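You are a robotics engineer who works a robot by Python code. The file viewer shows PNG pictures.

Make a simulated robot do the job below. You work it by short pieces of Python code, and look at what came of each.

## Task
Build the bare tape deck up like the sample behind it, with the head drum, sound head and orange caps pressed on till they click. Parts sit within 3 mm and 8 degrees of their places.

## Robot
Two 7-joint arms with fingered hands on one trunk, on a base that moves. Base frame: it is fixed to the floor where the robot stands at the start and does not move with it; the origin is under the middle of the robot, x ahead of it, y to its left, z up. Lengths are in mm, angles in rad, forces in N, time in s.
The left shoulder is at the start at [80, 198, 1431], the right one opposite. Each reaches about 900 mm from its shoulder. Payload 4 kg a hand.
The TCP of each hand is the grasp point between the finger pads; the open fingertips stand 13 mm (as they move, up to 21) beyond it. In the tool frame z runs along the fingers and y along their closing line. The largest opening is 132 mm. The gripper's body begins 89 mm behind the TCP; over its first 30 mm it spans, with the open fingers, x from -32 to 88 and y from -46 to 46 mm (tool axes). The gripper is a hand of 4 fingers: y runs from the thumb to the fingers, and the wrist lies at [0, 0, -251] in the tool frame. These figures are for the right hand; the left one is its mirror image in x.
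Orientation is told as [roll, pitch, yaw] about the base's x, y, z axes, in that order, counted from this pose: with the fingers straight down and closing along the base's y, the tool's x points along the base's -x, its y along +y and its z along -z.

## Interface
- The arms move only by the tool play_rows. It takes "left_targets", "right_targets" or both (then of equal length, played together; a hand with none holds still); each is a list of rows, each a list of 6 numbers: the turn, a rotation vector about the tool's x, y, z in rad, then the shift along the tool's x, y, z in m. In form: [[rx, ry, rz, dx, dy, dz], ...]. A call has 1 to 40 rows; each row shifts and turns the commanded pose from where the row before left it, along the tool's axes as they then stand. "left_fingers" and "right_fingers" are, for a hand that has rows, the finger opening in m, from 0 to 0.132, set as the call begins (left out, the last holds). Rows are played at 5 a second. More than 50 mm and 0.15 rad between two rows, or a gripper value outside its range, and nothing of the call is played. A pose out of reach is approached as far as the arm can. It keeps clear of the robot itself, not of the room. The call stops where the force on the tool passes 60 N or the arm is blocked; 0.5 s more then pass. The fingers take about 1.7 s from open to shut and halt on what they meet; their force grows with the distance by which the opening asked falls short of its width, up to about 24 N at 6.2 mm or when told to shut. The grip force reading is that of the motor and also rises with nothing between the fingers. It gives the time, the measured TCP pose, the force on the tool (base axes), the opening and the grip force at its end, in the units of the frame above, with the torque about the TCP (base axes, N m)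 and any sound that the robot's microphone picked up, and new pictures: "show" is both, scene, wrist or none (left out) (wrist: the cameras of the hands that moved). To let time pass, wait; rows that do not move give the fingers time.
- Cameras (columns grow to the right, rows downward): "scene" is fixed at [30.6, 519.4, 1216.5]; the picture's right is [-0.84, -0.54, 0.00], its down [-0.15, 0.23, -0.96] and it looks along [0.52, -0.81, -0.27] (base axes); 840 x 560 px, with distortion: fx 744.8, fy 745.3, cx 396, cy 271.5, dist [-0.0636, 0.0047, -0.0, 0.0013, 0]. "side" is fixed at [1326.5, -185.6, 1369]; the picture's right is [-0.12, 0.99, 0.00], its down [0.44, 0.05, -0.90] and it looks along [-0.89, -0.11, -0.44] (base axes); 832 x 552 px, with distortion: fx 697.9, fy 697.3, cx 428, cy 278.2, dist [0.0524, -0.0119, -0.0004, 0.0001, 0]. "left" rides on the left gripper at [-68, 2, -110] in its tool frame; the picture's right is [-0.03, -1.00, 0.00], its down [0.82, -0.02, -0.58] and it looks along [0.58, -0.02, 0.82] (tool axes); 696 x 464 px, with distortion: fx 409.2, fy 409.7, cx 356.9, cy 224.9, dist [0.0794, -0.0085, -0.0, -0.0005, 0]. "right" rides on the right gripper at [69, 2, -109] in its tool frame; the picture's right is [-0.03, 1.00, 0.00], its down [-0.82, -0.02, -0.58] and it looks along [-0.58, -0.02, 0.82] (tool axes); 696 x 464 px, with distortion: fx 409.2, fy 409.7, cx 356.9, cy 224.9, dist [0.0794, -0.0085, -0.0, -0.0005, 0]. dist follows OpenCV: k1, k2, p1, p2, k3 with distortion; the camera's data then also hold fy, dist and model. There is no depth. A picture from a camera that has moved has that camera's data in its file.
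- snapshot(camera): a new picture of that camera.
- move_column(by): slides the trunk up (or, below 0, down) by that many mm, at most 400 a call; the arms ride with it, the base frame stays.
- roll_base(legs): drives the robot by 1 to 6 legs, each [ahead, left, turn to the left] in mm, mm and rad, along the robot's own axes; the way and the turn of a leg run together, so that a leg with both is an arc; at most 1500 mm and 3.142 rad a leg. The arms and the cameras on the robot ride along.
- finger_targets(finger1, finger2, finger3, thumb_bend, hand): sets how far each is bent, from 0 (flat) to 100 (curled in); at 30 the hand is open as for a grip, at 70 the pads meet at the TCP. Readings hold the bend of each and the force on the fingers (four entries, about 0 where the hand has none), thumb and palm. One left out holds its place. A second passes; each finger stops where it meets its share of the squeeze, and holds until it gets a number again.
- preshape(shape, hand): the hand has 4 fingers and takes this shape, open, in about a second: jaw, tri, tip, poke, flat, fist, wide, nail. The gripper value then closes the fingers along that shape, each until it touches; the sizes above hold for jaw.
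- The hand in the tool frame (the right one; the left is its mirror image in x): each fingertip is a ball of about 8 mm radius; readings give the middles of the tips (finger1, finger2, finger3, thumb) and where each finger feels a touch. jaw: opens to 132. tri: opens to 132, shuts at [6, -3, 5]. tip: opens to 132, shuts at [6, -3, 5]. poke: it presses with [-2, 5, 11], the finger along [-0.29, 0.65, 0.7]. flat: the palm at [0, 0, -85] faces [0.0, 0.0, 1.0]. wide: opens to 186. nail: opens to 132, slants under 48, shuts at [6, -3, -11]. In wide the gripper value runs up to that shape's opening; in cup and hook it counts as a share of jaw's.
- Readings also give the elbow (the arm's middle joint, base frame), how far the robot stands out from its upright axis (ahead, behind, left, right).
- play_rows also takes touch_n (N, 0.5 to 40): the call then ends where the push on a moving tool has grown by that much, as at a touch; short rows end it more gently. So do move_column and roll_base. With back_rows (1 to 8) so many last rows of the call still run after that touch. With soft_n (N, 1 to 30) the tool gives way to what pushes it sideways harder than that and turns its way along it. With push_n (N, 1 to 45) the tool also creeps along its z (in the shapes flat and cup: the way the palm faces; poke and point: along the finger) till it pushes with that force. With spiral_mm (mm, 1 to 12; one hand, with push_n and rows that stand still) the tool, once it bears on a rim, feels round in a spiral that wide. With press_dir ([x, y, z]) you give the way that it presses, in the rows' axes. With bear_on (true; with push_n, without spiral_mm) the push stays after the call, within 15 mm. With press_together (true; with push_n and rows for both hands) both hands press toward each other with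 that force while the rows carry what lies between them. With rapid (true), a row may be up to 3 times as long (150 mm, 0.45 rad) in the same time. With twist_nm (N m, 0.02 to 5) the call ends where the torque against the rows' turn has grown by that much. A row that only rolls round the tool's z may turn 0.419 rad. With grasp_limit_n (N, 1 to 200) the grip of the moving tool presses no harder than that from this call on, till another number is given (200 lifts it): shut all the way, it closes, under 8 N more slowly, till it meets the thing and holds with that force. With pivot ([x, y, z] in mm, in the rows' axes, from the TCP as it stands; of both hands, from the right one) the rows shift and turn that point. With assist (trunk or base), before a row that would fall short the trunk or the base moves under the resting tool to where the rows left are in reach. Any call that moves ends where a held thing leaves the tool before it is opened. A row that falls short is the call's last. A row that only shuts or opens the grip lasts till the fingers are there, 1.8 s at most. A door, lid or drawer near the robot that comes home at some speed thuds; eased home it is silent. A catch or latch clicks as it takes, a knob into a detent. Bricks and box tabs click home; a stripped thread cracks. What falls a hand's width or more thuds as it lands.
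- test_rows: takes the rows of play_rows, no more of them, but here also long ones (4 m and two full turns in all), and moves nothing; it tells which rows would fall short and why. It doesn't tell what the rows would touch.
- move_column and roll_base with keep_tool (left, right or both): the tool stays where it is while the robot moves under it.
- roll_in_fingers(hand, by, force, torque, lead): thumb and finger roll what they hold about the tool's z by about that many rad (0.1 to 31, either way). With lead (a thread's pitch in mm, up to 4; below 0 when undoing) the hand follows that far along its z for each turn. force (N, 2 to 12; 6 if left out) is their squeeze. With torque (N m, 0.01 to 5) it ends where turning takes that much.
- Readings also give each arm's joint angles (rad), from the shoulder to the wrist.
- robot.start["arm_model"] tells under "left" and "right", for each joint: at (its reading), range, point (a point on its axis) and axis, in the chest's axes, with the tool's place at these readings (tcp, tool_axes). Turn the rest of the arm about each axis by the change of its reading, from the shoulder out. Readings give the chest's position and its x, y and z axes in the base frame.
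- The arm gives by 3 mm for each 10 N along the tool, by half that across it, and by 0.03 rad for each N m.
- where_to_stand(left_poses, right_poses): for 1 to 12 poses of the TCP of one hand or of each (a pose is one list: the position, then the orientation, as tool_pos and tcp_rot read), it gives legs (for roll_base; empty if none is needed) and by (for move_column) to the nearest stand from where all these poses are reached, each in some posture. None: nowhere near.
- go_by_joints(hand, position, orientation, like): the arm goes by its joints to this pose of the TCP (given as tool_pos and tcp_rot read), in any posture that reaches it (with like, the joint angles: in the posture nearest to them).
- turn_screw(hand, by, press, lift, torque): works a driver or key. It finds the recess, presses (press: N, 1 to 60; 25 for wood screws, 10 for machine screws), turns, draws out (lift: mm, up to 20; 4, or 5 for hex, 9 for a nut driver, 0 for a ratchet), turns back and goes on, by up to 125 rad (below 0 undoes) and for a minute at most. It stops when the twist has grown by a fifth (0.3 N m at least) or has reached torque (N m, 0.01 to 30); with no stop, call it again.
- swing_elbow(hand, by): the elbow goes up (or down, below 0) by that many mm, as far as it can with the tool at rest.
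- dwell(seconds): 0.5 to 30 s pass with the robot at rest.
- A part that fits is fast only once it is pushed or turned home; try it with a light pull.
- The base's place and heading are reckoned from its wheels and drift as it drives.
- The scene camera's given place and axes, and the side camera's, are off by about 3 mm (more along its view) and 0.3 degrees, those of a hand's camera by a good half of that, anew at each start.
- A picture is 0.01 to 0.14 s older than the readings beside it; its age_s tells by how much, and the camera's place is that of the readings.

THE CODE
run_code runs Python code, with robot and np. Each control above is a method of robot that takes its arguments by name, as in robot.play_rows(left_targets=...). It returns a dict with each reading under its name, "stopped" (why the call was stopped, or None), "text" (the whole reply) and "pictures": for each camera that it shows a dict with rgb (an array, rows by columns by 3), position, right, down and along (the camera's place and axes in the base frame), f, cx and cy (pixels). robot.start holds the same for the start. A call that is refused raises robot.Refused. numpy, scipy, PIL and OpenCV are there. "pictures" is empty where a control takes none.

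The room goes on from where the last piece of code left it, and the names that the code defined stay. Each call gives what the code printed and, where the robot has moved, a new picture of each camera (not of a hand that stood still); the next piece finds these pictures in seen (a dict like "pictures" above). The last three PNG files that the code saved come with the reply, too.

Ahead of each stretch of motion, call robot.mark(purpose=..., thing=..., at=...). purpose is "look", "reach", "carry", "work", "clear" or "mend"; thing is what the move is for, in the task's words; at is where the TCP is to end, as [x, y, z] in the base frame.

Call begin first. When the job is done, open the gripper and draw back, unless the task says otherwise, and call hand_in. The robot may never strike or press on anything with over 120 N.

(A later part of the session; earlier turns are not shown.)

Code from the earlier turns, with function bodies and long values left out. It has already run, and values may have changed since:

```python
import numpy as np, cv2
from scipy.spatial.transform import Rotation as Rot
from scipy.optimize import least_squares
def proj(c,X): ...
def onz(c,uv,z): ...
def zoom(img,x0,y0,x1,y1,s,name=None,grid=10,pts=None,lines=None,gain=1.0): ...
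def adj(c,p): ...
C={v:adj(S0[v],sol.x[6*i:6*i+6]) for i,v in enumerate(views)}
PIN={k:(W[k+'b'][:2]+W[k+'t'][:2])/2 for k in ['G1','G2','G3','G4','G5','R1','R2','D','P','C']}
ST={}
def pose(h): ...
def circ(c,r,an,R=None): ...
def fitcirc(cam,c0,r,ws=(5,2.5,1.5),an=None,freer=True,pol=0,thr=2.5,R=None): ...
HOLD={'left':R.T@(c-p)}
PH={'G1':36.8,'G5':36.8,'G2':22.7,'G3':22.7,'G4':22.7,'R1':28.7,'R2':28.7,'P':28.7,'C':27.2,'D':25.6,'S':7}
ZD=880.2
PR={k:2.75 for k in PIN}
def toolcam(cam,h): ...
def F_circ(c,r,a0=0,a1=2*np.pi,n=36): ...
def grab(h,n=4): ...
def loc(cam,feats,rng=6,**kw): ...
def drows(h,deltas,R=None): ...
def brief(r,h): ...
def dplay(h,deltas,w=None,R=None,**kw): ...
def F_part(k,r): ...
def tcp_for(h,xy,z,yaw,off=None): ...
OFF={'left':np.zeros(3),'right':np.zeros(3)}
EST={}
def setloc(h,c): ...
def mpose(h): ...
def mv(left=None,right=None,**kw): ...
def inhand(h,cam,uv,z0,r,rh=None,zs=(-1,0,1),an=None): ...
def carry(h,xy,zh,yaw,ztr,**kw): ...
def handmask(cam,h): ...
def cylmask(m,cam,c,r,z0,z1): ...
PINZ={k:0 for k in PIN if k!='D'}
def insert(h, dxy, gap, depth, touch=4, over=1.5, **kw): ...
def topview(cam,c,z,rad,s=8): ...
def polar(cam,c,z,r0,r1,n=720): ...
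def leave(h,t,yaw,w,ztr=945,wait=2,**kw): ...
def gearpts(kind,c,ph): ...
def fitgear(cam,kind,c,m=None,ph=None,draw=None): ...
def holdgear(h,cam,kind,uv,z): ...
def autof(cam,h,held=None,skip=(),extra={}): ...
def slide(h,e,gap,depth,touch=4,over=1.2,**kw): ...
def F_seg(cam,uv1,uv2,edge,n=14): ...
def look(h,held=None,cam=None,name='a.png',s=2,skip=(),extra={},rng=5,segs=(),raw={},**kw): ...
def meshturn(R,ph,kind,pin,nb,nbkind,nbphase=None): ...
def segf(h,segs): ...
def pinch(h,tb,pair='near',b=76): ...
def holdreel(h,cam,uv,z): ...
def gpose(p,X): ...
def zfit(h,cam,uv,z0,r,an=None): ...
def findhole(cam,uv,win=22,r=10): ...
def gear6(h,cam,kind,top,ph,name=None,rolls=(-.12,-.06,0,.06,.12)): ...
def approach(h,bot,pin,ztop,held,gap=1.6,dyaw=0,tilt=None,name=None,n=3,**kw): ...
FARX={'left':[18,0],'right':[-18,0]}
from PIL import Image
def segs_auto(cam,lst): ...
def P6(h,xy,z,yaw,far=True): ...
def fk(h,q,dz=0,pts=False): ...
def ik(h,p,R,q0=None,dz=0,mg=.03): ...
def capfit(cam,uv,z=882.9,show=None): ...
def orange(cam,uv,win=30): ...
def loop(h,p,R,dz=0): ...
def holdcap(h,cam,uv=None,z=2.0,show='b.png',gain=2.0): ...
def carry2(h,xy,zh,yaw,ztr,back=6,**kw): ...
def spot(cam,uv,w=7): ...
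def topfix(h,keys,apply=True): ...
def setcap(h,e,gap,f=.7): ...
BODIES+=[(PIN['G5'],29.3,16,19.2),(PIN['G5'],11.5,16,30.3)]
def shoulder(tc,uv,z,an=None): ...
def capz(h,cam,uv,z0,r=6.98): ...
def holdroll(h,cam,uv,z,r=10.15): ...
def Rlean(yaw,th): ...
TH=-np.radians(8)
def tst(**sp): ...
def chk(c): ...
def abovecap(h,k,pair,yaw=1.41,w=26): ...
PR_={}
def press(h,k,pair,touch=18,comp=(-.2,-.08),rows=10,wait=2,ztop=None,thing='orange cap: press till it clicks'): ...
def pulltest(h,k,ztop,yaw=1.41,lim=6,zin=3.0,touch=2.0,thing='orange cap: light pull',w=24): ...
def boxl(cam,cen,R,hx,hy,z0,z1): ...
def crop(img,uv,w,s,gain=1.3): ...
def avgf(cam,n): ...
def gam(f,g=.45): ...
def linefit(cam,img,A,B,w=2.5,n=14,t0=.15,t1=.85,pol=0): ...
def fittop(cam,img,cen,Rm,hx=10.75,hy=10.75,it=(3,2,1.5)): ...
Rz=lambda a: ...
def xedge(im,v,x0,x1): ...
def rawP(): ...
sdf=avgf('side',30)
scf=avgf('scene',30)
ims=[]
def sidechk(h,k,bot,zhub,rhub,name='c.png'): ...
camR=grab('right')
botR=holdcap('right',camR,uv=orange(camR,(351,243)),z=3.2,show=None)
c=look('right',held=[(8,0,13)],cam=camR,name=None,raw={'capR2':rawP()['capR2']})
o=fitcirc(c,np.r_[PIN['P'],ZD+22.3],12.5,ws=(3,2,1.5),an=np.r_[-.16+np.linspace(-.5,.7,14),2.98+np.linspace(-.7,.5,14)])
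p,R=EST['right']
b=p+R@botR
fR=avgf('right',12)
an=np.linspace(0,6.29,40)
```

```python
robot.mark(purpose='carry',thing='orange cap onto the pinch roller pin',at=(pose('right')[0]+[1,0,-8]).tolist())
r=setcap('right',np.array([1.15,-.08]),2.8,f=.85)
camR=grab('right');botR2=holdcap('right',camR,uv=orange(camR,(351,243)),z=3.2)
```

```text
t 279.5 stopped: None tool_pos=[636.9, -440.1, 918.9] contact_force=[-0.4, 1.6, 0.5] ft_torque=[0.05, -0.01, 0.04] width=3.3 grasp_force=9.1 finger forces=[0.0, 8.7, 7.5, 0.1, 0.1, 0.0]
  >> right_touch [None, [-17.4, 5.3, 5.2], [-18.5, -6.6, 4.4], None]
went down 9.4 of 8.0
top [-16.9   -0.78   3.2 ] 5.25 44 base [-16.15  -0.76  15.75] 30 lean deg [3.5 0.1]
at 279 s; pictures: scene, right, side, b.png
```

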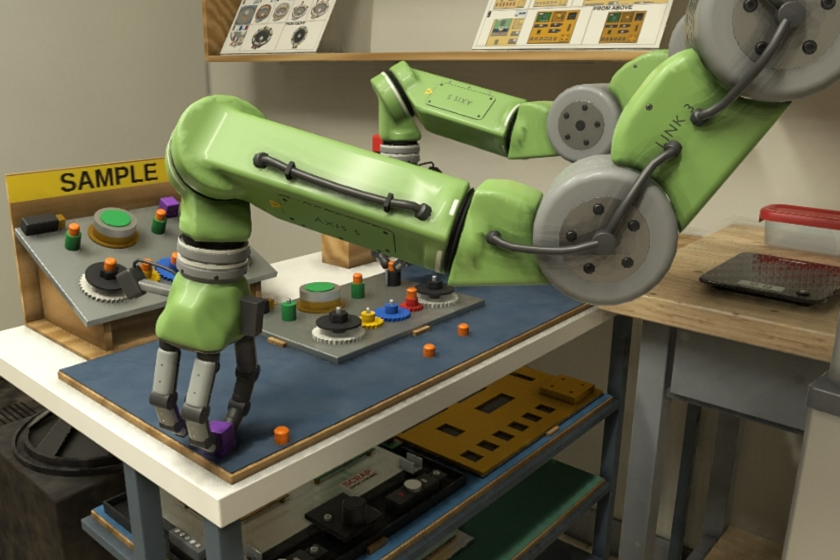

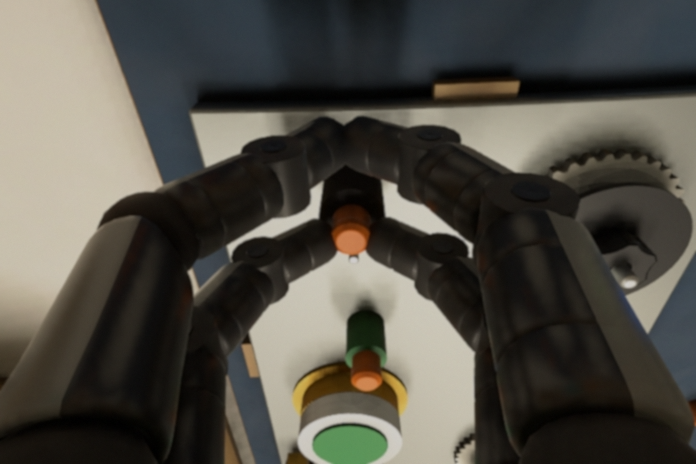

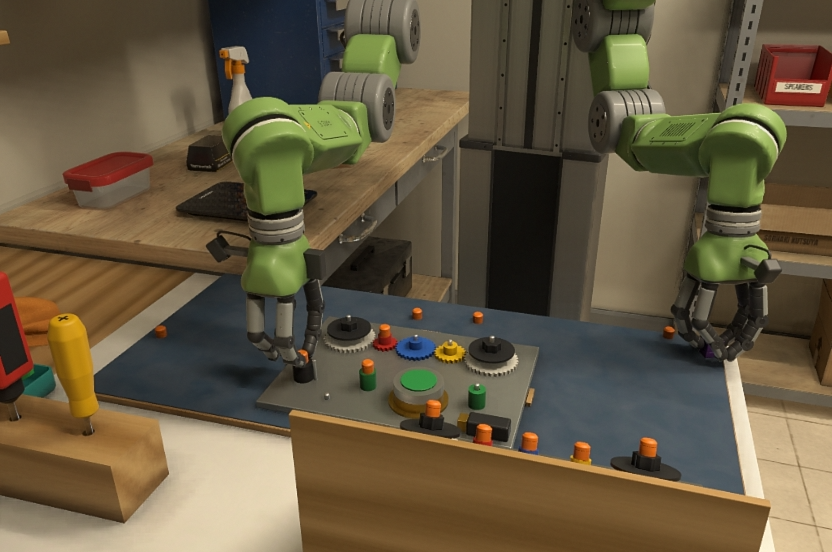

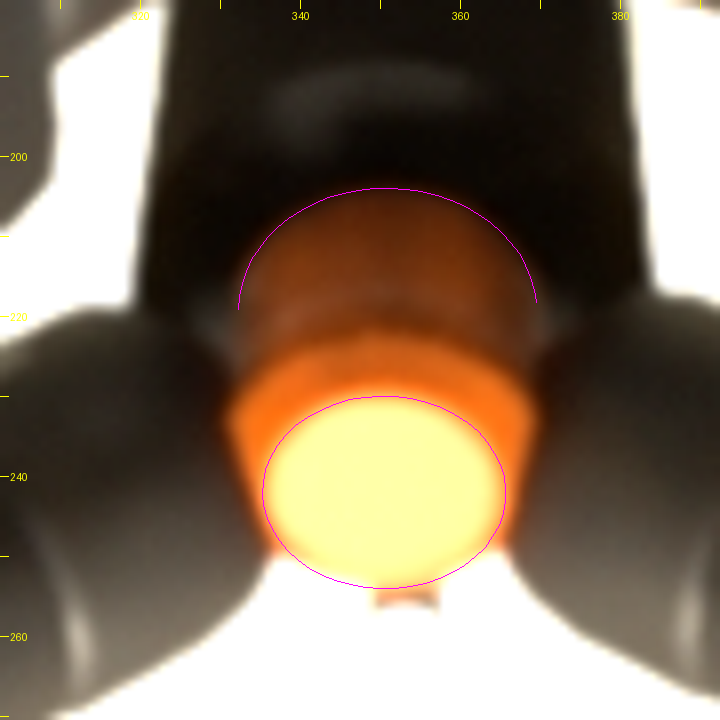

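```python
abovecap('right','P',FARX['right'],w=26)
HOLD['right']=np.array([-18,0,18.]);PINZ.pop('P',None);BODIES.append((PIN['P'],7,22,37))
camR=grab('right')
c=look('right',held=[(8,0,13)],cam=camR,name=None,raw={'capR2':rawP()['capR2']});topfix('right',['G5'],apply=False)
m,b=capz('right',camR,proj(c,np.r_[PIN['P'],ZD+36.5])[0],18.)
p,R=EST['right'];print('cap top map',(p+R@m)-np.r_[PIN['P'],ZD],(p+R@b)-np.r_[PIN['P'],ZD])
sidechk('right','P',R.T@(np.r_[PIN['P'],ZD+24.3]-p),22.3,12.5)
```

```text
right t 281.6 stopped: None tool_pos=[637.1, -441.6, 936.2] contact_force=[0.2, 0.1, 0.5] ft_torque=[0.02, -0.04, -0.01] width=26.4 grasp_force=0.0 finger forces=[0.0, 0.0, 0.1, 0.0, 0.2, 0.1]
   tips [[18.7, 20.6, 5.5], [-18.2, 21.3, 5.0], [-18.3, -20.7, 5.3], [17.9, -21.1, 4.9]] read+off-aim [-0.9  -0.61  0.58] j [-0.18  0.56  0.28  0.97  2.31  2.29 -0.77]
coarse [0.5 0.  0. ]
locate [-0.03 -0.2   0.15] [-0.03  1.55 -2.12] {'eR': '26/26', 'eF': '12/15', 'capR2': '6/10'}
right TCP in map [ 633.93 -443.18  935.55] rpy mrad [   1.    0. 1412.] map-read [-3.17 -1.58 -0.65]
tops {'G5': [0.32, 2.52]}
shoulder at assumed z [-16.97   0.01  19.3    6.7   66.  ]  by radius [-20.55  -0.14  24.59   6.98  66.  ]
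cap top map [-0.27 -1.4  37.35] [ 0.44  2.11 32.06]
at 282 s; pictures: scene, right, side, c.png
```

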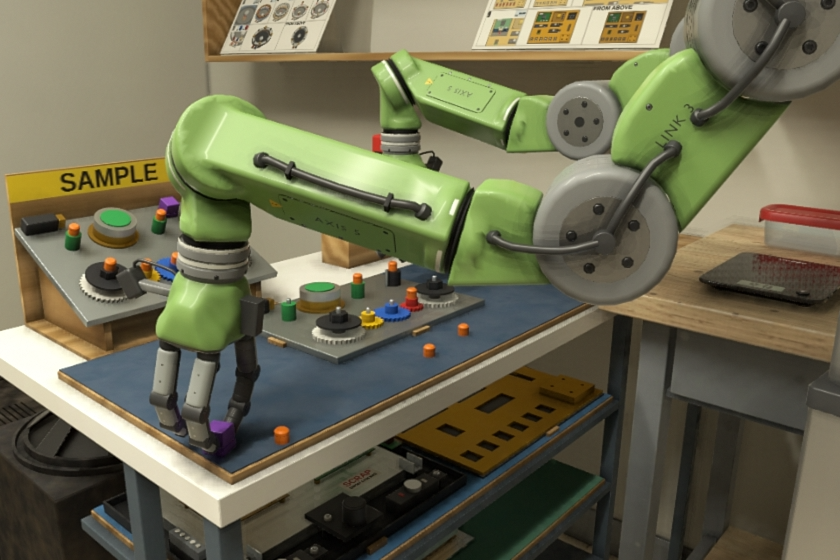

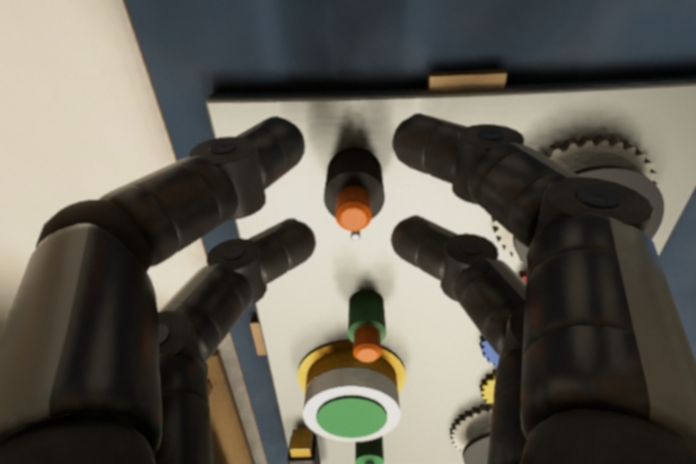

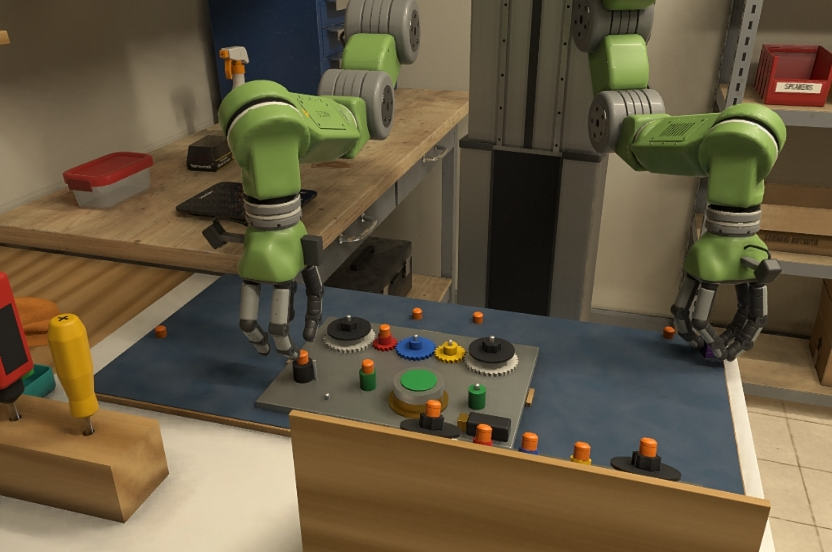

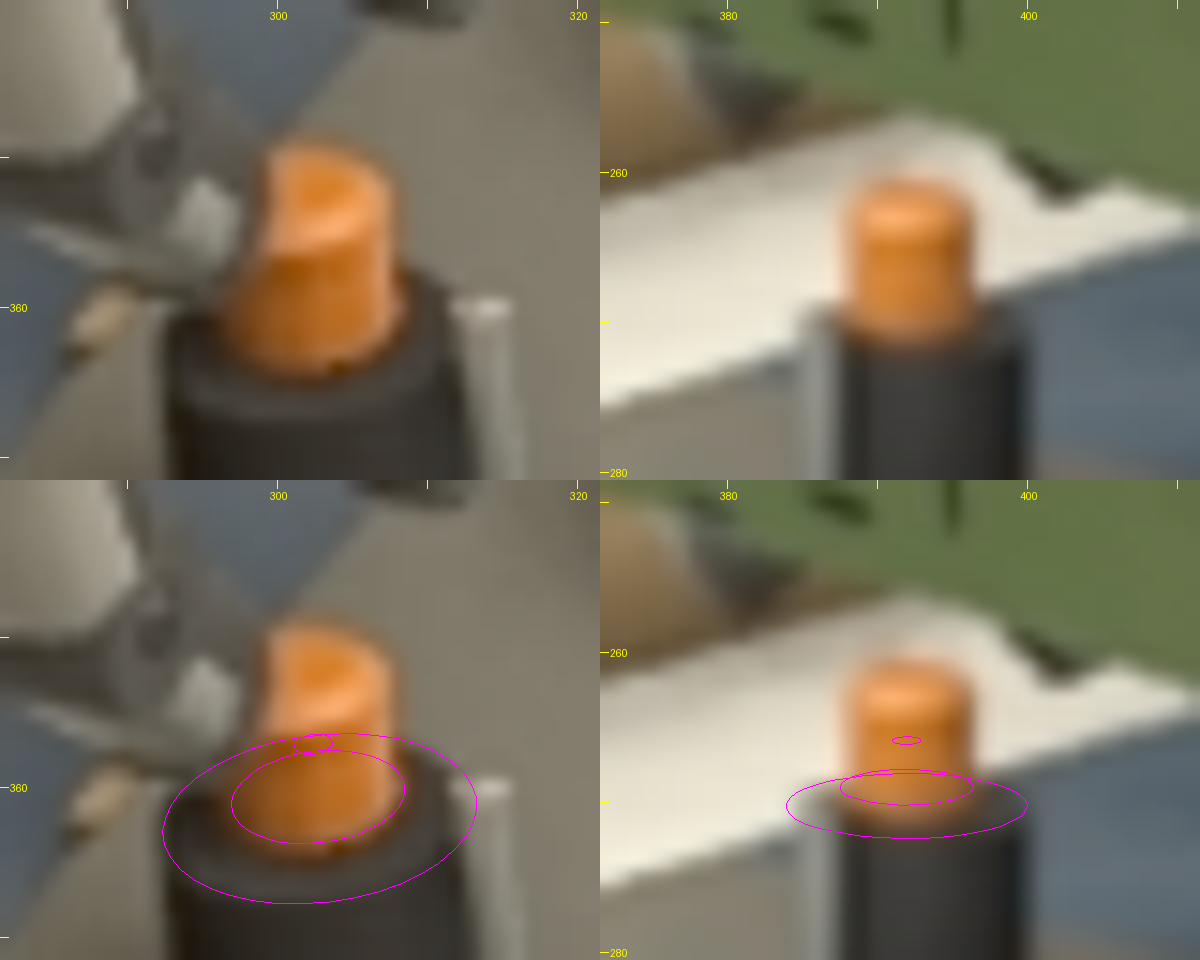

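```python
ok=press('right','P',FARX['right'],touch=18,wait=3,ztop=ZD+35.8);print(ok,PR_)
```

```text
press: off [0.1 0.4] gap 5.0
t 285.9 stopped: stopped in row 15 (right hand): the force on the tool changed by as much as was asked; the commanded pose now lies on the row's line, as far along as the tool got tool_pos=[640.0, -439.8, 930.7] contact_force=[0.6, -0.8, 3.4] ft_torque=[0.04, -0.02, -0.05] width=0.0 grasp_force=7.9 finger forces=[0.0, 0.1, 0.0, 0.0, 0.0, 0.1]
  >> heard snap
  >> stopped in row 15 (right hand) the force on the tool changed by as much as was asked; the commanded pose now lies on the row's line, as far along as the tool got
down 5.5 press rows 9 [[18.2, 8.0, 5.3], [-18.1, 3.7, 5.0], [-17.8, -7.1, 6.2], [17.6, -4.0, 4.7]]
True {'right': array([-1.8 , -0.72])}
at 286 s; pictures: scene, right, side
```

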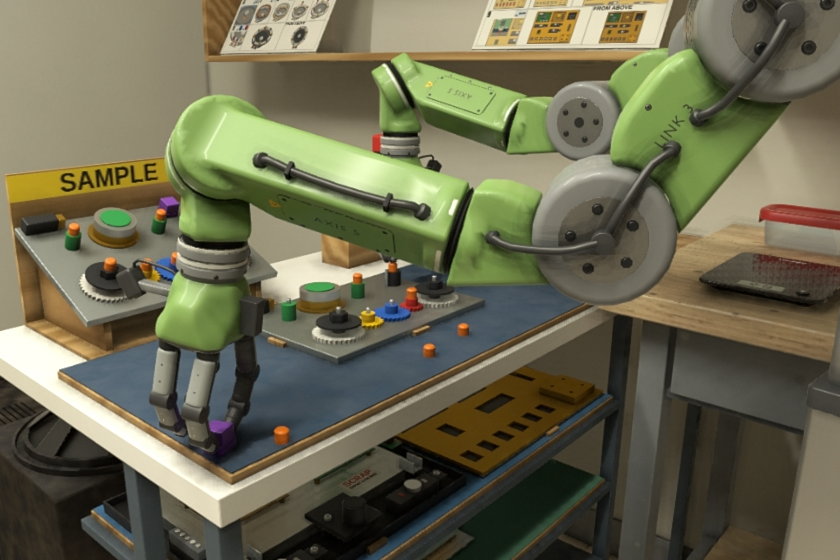

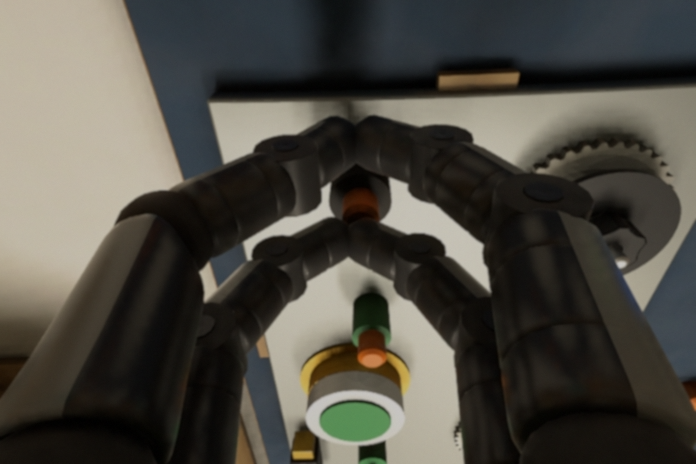

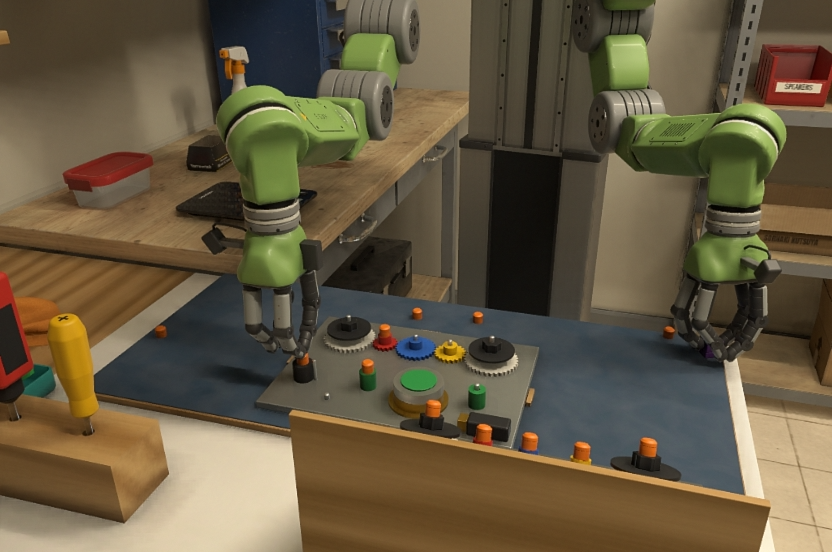

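```python
PR_['right']=PR_['right']*.3
ok=pulltest('right','P',ZD+33.8,zin=3.3)
camR=grab('right');holdcap('right',camR,uv=orange(camR,(352,243)),z=3.2)
```

```text
t 287.9 stopped: None tool_pos=[638.2, -440.3, 917.5] contact_force=[0.9, -0.7, -0.5] ft_torque=[0.0, 0.03, -0.01] width=23.2 grasp_force=0.0 finger forces=[0.1, 0.1, 0.0, 0.1, 0.0, 0.1]
t 289.4 stopped: None tool_pos=[638.4, -440.2, 917.6] contact_force=[-0.9, -0.5, 0.3] ft_torque=[-0.04, 0.01, -0.02] width=0.7 grasp_force=5.8 finger forces=[0.0, 4.1, 4.4, 0.0, 0.0, 0.0]
  >> right_mean force [0.25, -0.02, 0.12]
  >> right_touch [None, [-17.4, 12.2, 11.5], [-14.6, -10.6, 12.1], None]
t 290.7 stopped: stopped in row 4 (right hand): the force on the tool changed by as much as was asked; the commanded pose now lies on the row's line, as far along as the tool got tool_pos=[638.1, -440.6, 917.1] contact_force=[-1.0, 0.8, 0.3] ft_torque=[0.0, -0.02, 0.03] width=1.3 grasp_force=5.9 finger forces=[0.1, 5.9, 4.5, 0.1, 0.1, 0.0]
  >> right_touch [None, [-16.9, 7.9, 5.0], [-15.9, -7.8, 8.6], None]
  >> stopped in row 4 (right hand) the force on the tool changed by as much as was asked; the commanded pose now lies on the row's line, as far along as the tool got
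rose -0.5 force before [0.25, -0.02, 0.12] after [-1.0, 0.8, 0.3] HOLDS
top [-17.4    0.92   3.2 ] 5.06 43 base [-16.76   0.91  15.75] 27 lean deg [ 2.9 -0.1]
at 291 s; pictures: scene, right, side, b.png
```

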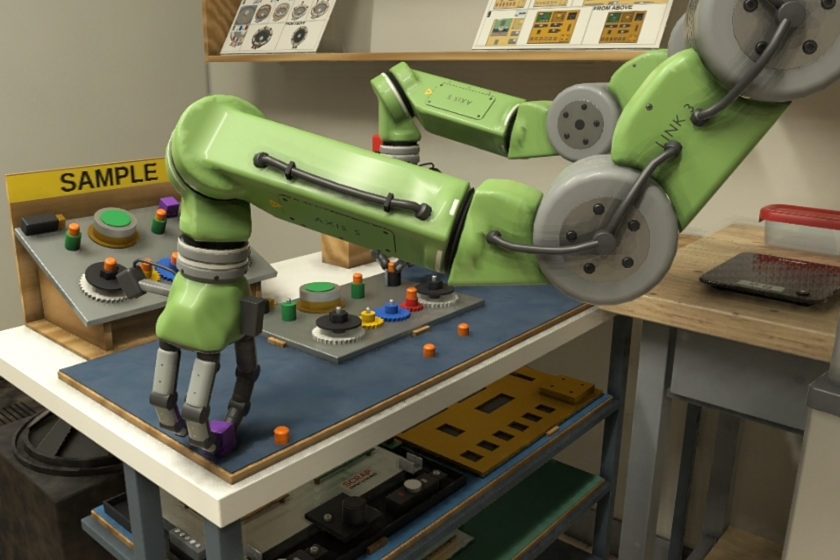

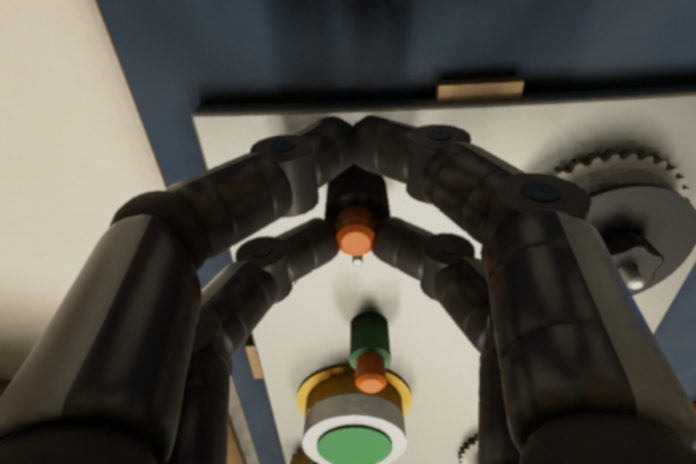

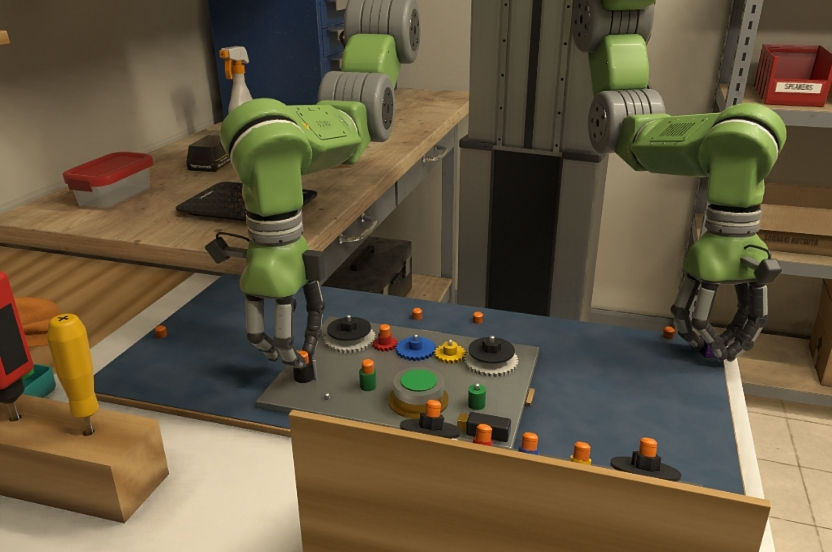

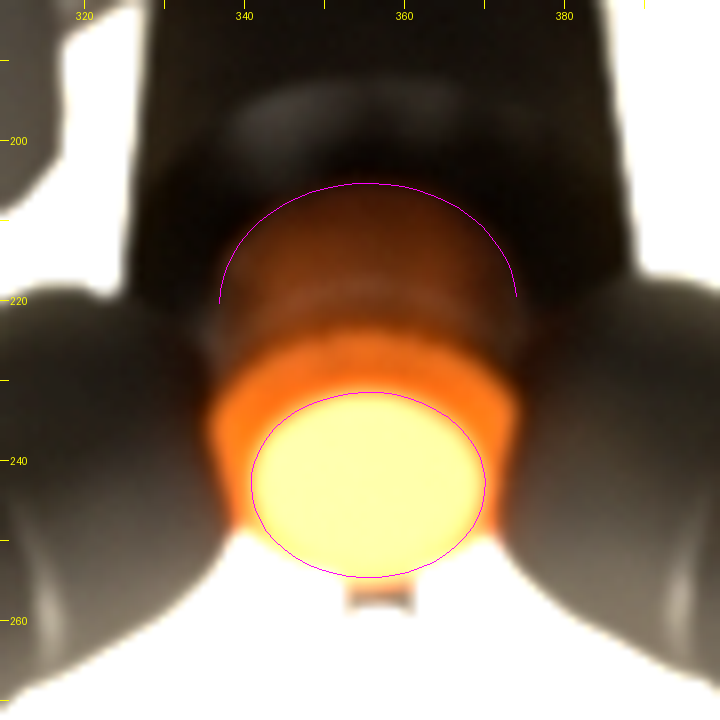

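```python
BODIES[-1]=(PIN['P'],7,21,34)
camL=grab('left');EST.pop('left',None);pl,Rl=mpose('left');cW=adj(camL,np.r_[OFF['left'],0,0,0])
c2,R2_,p2=fittop(cW,cW['rgb'],onz(cW,(357,240),894.1),Rz(.26),10.5,10.7)
c2=c2-Rz(.26)[:,0]*.2
HT=Rl.T@(c2-pl);HA=Rl.T@[0,0,-1.];HB=HT+24*HA;print('head top',HT,'bottom',HB)
zoom(camL['rgb'],290,170,430,290,7,'a.png',lines=boxl(cW,c2,Rz(.26),10.8,10.8,0,-24))
Rp_=Rlean(-.158,TH);tL=np.r_[PIN['S'],ZD+8+7]-Rp_@HB;print(tL)
d=tL-pl;d[2]=0;d/=np.linalg.norm(d)
sL=dict(wps=[np.r_[pl[:2],962],np.r_[(tL-d*10)[:2],962],tL],R=Rp_,rot=(.1,.85),rad=25)
cap5=np.array([545.7,-653.6])
sR=leave('right',tcp_for('right',cap5,906,1.41,FARX['right']),1.41,26,ztr=945)
print(ik('left',tL-OFF['left'],Rp_),ik('left',tL-OFF['left']-[0,0,15],Rp_))
print(tst(left=sL,right=sR))
```

```text
fit [-0.94  0.22  0.04 10.44 10.71] rms 0.45
head top [16.09 -0.35 -0.77] bottom [19.46 -0.33 22.99]
[ 691.62 -388.7   920.68]
(array([-0.41,  0.86,  0.19,  0.51,  2.54,  1.72, -1.57]), np.float64(0.003974382897764291)) (array([-0.41,  0.89,  0.13,  0.49,  2.57,  1.66, -1.53]), np.float64(0.004851832125845485))
20 every row is in reach
True
at 291 s; pictures: scene, side, a.png
```

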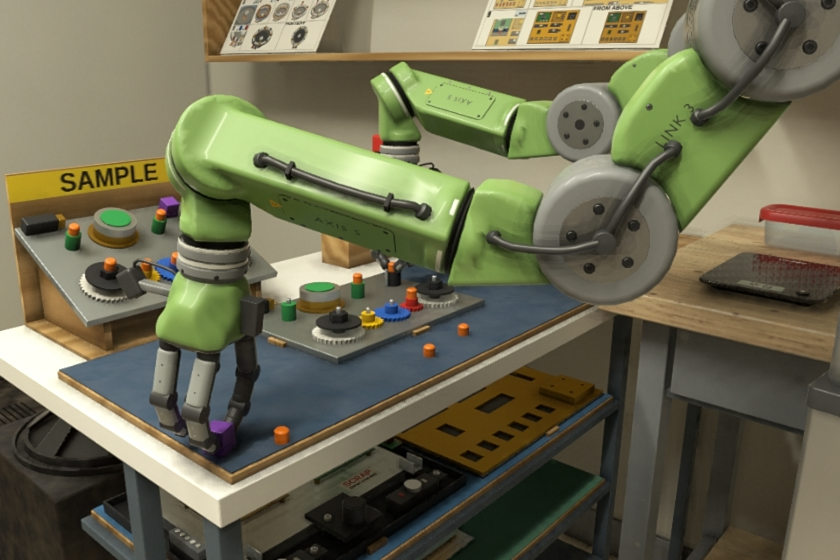

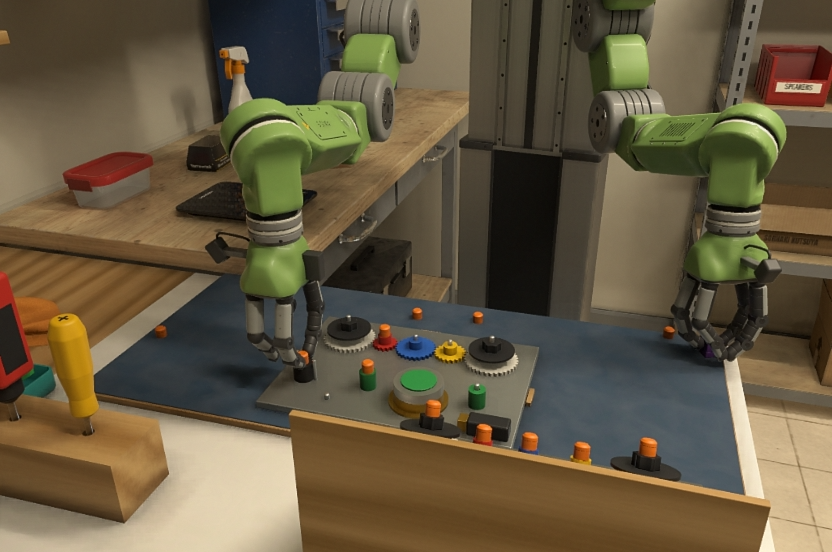

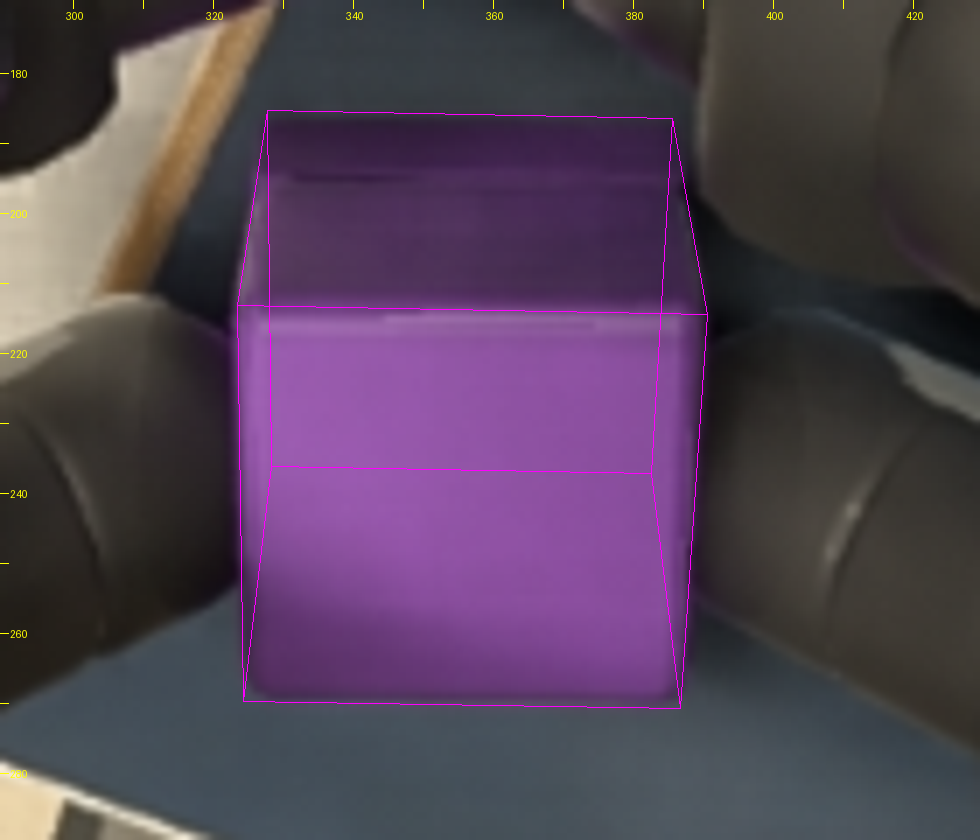

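```python
q=np.array(ST['left_joint angles'])
for q4 in(0,.1,.2,.25,.3,.4,.5,.6,.8):
    q[3]=q4;o=fk('left',q,0,True);P_=np.array(o[2]) if len(o)>2 else None
    print(q4,np.linalg.norm(P_[5]-P_[1]).round(1),end='; ')
print(robot.start['arm_model']['left']['range'])
for dz in(0,-15,-30):
    for du in(0,5,10):print(dz,du,[np.round(x,2) for x in ik('left',tL-OFF['left']+[du*.8,-du*.6,dz],Rp_)])
print({k:v for k,v in ST.items() if 'chest' in k})
```

```text
0 573.7; 0.1 568.7; 0.2 562.3; 0.25 558.5; 0.3 554.4; 0.4 545.2; 0.5 534.6; 0.6 522.7; 0.8 495.0; [[-1.8675, 1.8675], [-1.15192, 2.16421], [-0.45379, 1.65806], [0.03491, 2.56563], [-2.86234, 2.86234], [-2.86234, 2.86234], [-3.00197, 3.00197]]
0 0 [array([-0.41,  0.86,  0.19,  0.51,  2.54,  1.72, -1.57]), np.float64(0.0)]
0 5 [array([-0.41,  0.91,  0.13,  0.49,  2.56,  1.69, -1.55]), np.float64(0.0)]
0 10 [array([-0.41,  0.98,  0.07,  0.45,  2.57,  1.65, -1.53]), np.float64(0.01)]
-15 0 [array([-0.41,  0.89,  0.13,  0.49,  2.57,  1.66, -1.53]), np.float64(0.0)]
-15 5 [array([-0.41,  0.96,  0.06,  0.45,  2.59,  1.61, -1.51]), np.float64(0.01)]
-15 10 [array([-0.41,  1.05, -0.02,  0.41,  2.61,  1.56, -1.49]), np.float64(0.01)]
-30 0 [array([-0.41,  0.94,  0.05,  0.45,  2.6 ,  1.58, -1.5 ]), np.float64(0.01)]
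-30 5 [array([-0.41,  1.04, -0.04,  0.4 ,  2.62,  1.52, -1.47]), np.float64(0.01)]
-30 10 [array([-0.41,  1.2 , -0.21,  0.33,  2.66,  1.42, -1.43]), np.float64(1.16)]
{'chest position': [71.6, -178.7, 1374.0], 'chest axes': [[0.962, -0.273, -0.002], [0.273, 0.962, -0.0006], [0.0021, 0.0001, 1.0]]}
at 291 s; pictures: none, as the robot has not moved
```

```python
s2=dict(sL);s2['wps']=sL['wps']+[tL-[0,0,28]]
if tst(left=s2,right=sR):
    robot.mark(purpose='carry',thing='sound head to its pin (right hand: on to the next orange cap)',at=(tL-OFF['left']).tolist())
    mv(left=sL,right=sR);print(ST['chest position'])
```

```text
21 every row is in reach
left t 295.9 stopped: None tool_pos=[695.4, -390.3, 921.1] contact_force=[0.4, 0.7, 0.3] ft_torque=[0.0, 0.01, 0.01] width=3.4 grasp_force=9.3 finger forces=[0.1, 7.8, 7.8, 0.0, 0.0, 0.0]
  >> left_touch [None, [17.3, 10.8, 4.6], [18.1, -10.7, 4.4], None]
   tips [[-18.2, 5.8, 5.3], [17.9, 17.0, 3.7], [18.1, -15.8, 4.6], [-17.0, -5.5, 5.2]] read+off-aim [ 0.38 -0.1   0.72] j [-0.4   0.8   0.26  0.52  2.53  1.75 -1.58]
right t 295.9 stopped: None tool_pos=[546.4, -670.2, 910.5] contact_force=[-0.2, -0.4, 0.0] ft_torque=[-0.04, 0.01, 0.02] width=26.7 grasp_force=0.0 finger forces=[0.0, 0.1, 0.0, 0.0, 0.0, 0.1]
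   tips [[18.4, 21.1, 4.5], [-18.1, 21.3, 4.7], [-18.5, -20.5, 5.0], [17.9, -20.4, 5.1]] read+off-aim [ 0.41 -0.41  3.85] j [ 0.27  0.45  0.38  0.94  2.35  2.21 -1.18]
[73.4, -181.8, 1372.8]
at 296 s; pictures: scene, right, left, side
```

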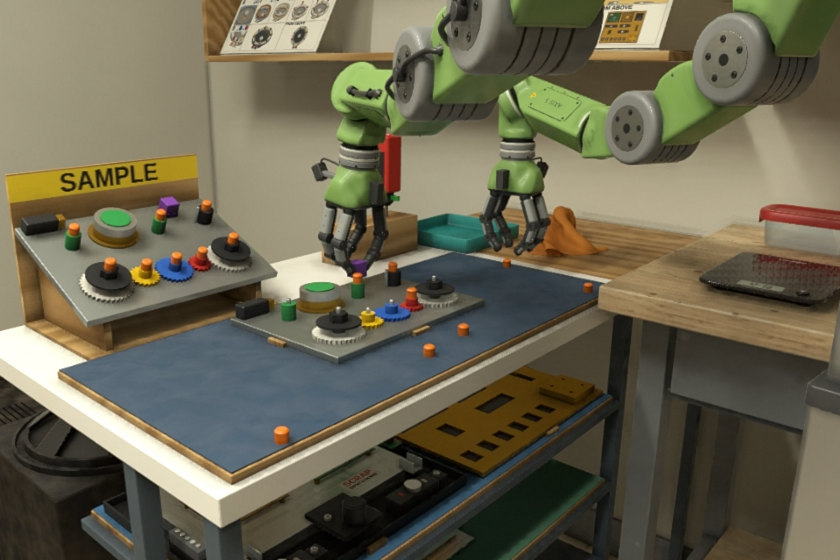

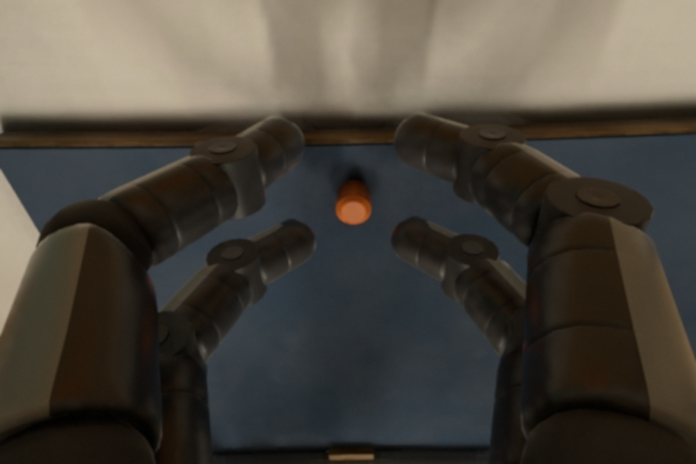

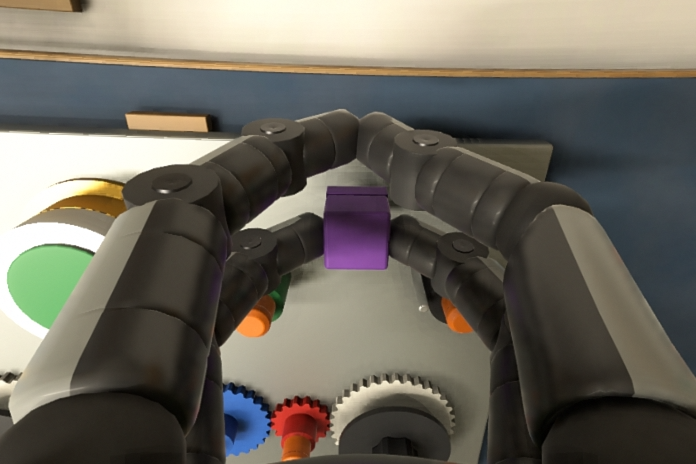

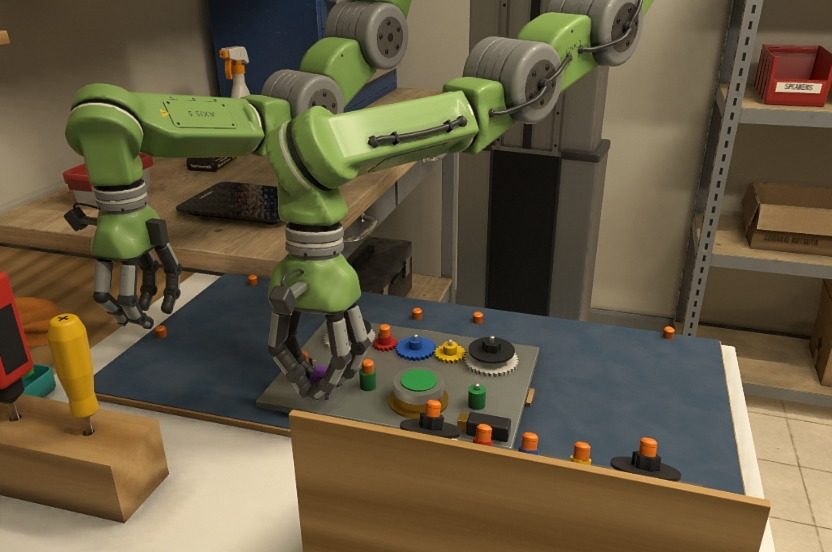

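```python
camL=grab('left',6);HOLD['left']=HT
raw={'capR2':F_circ(np.r_[PIN['R2'],ZD+33.7],6.95,2.98-1.2,2.98+1.2,12),'disc':F_circ(np.r_[PIN['D'],ZD+29.5],21.3,-.16-.3,-.16+2.2,16)}
c=look('left',held=[(16,0,25)],cam=camL,name='a.png',segs=[((5,130),(120,133),'F'),((445,141),(545,144),'F'),((551,150),(541,178),'R'),((489,418),(483,448),'R')],raw=raw)
print(PH);topfix('left',['C'],apply=False)
p,R=EST['left'];print('bottom',p+R@HB-np.r_[PIN['S'],ZD])
c2,R2_,p2=fittop(c,c['rgb'],p+R@HT,Rz(-.158),10.5,10.7);print(R.T@(c2-Rz(-.158)[:,0]*.2-p),HT)
an=np.linspace(0,6.29,40)
zoom(camL['rgb'],290,160,430,290,7,'b.png',lines=boxl(c,p+R@HT,Rz(-.158),10.8,10.8,0,-24)+[proj(c,circ(np.r_[PIN['S'],ZD+z],2.75,an)) for z in(0,8)])
```

```text
coarse [ 2.5 -2.   0. ]
locate [ 1.65 -2.58  0.75] [ 2.85 -5.55  1.2 ] {'C': '5/6', 'eF': '5/9', 's0F': '9/14', 's1F': '11/14', 's2R': '13/14', 's3R': '14/14', 'capR2': '3/12', 'disc': '6/16'}
left TCP in map [ 694.79 -390.87  920.66] rpy mrad [   4. -145. -157.] map-read [-0.61 -0.57 -0.44]
{'G1': 37.3, 'G5': 37.3, 'G2': 23.2, 'G3': 23.2, 'G4': 23.2, 'R1': 29.3, 'R2': 29.3, 'P': 29.3, 'C': 27.2, 'D': 26.2, 'S': 8}
tops {'C': [0.06, 1.63]}
bottom [ 3.32 -2.12 14.9 ]
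fit [ 0.1   0.63  0.02 11.19 10.93] rms 0.57
[16.19  0.28 -0.78] [16.09 -0.35 -0.77]
at 296 s; pictures: a.png, b.png
```

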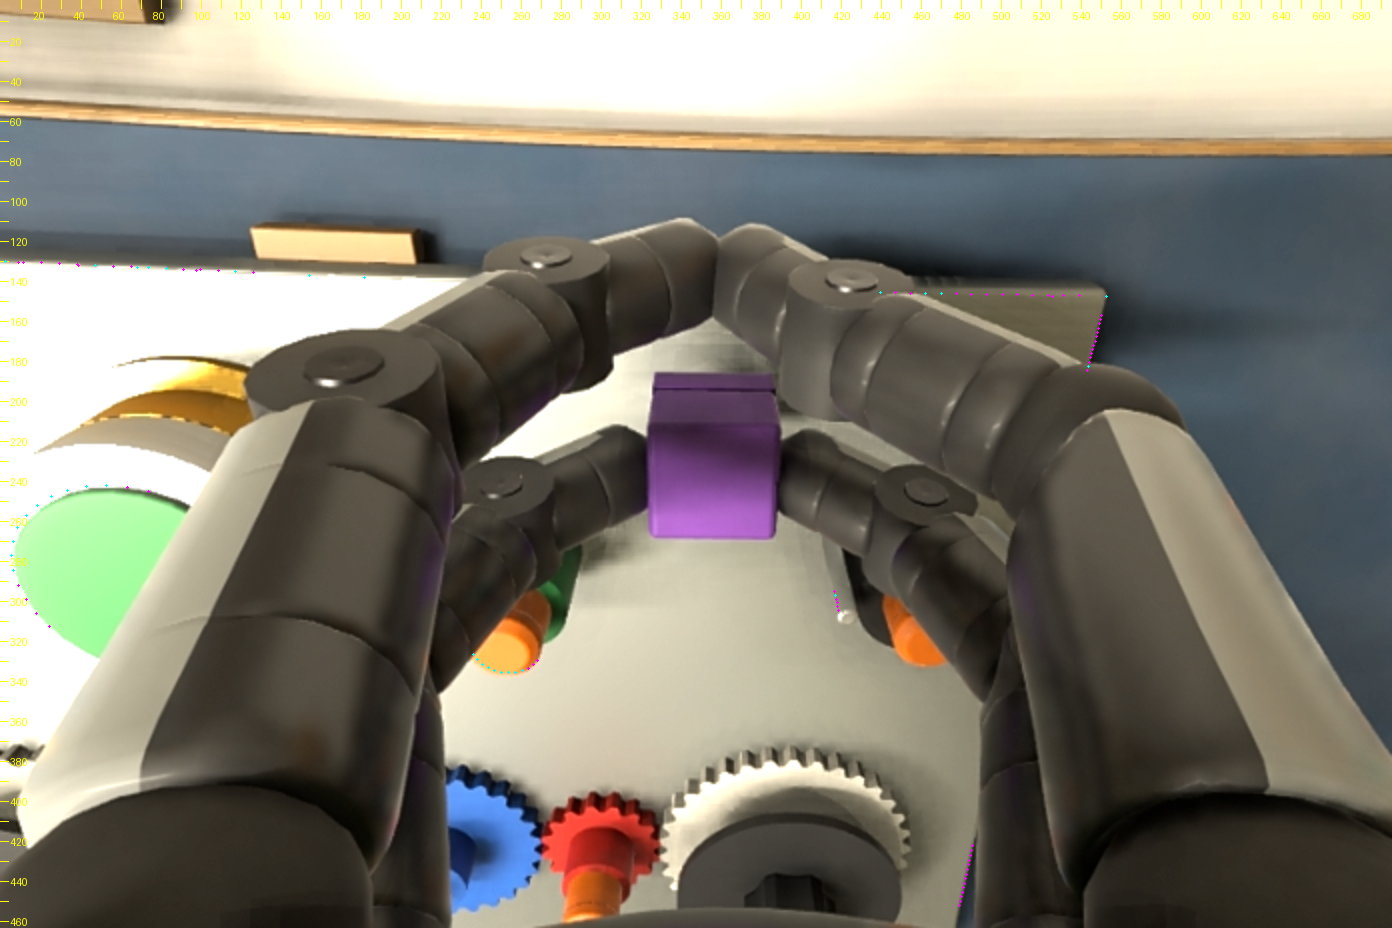

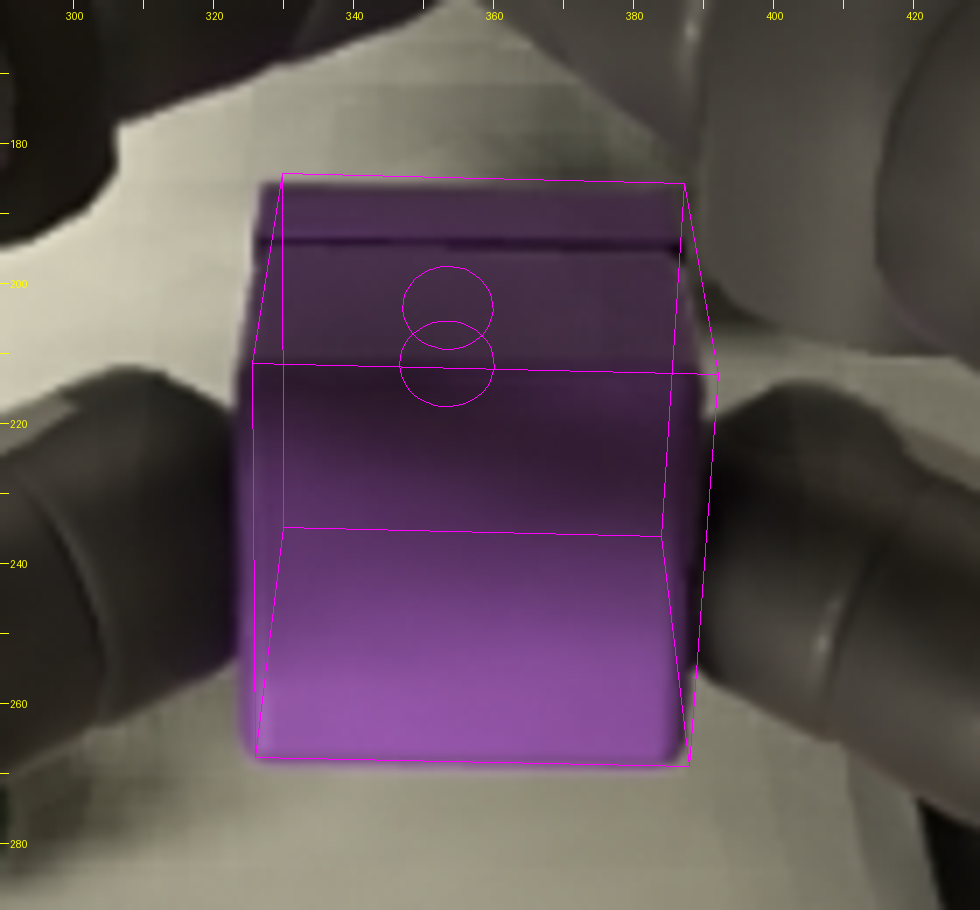

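```python
def fithead(cam,HT0,show=None):
    tc=toolcam(cam,'left');Rt0=Rlean(0,TH).T@Rz(0)   # head axes (x away from robot, y left, z up) in the tool frame
    def geo(q):
        Rt=Rt0@Rot.from_rotvec([q[2],q[3],q[4]]).as_matrix();T=HT0+Rt0@[q[0],q[1],0];g=lambda x,y,z:T+Rt@[x,y,z];a=q[5]
        return [(g(a,a,-24),g(a,-a,-24)),(g(a,a,-23.5),g(a,a,-17.5)),(g(a,-a,-23.5),g(a,-a,-17.5)),(g(-a+.45,a-1,0),g(-a+.45,-a+1,0)),(g(a,a,-17.2),g(a,-a,-17.2)),(g(a-.3,a-.2,-16),g(a-.3,a-.2,-3)),(g(a-.3,-a+.2,-16),g(a-.3,-a+.2,-3))],T,Rt
    q=np.array([0,0,0,0,0,10.9])
    for w in(3,2,1.5):
        E=[linefit(tc,tc['rgb'],A,B,w) for A,B in geo(q)[0]]
        def f(q):
            o=[((proj(tc,np.array([A+(B-A)*t for t in np.linspace(.15,.85,14)]))-e[0])*e[2]).sum(1)*(0 if i==4 else 1) for i,((A,B),e) in enumerate(zip(geo(q)[0],E))]
            return np.r_[np.concatenate(o),q[2:4]/.02,(q[5]-10.9)/.1]
        s=least_squares(f,q,loss='soft_l1',f_scale=.3);q=s.x
    L,T,Rt=geo(q);print('head fit',q.round(3),'top',T.round(2),'bottom',(T+Rt@[0,0,-24]).round(2))
    if show:zoom(cam['rgb'],300,170,415,285,8,show,lines=[proj(tc,np.array(l)) for l in L])
    return T,Rt
HT,HRt=fithead(camL,HT,'b.png');HB=HT+HRt@[0,0,-24]
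p,R=EST['left'];b=p+R@HB;print('bottom - S',b-np.r_[PIN['S'],ZD],'head rpy',Rot.from_matrix(R@HRt).as_euler('xyz'))
sdf=avgf('side',24);scf=avgf('scene',24);ims=[]
for kk,f in(('side',sdf),('scene',scf)):
    cc=C[kk];u,v=proj(cc,np.r_[PIN['S'],ZD+16])[0].round().astype(int)
    L=[proj(cc,circ(np.r_[PIN['S'],ZD+z],2.75,an)) for z in(0,8)]+boxl(cc,p+R@HT,R@HRt,10.9,10.9,0,-24)
    ims.append(np.vstack([np.array(zoom(gam(f,.7),u-27,v-24,u+27,v+20,11,lines=l)) for l in(None,L)]))
Image.fromarray(np.hstack(ims)).save('a.png')
```

```text
head fit [-0.15  0.53 -0.01  0.04  0.02 11.23] top [16.24  0.17 -0.79] bottom [20.4  -0.18 22.84]
bottom - S [ 2.4  -1.82 14.91] head rpy [-0.01  0.03 -0.14]
at 296 s; pictures: b.png, a.png
```

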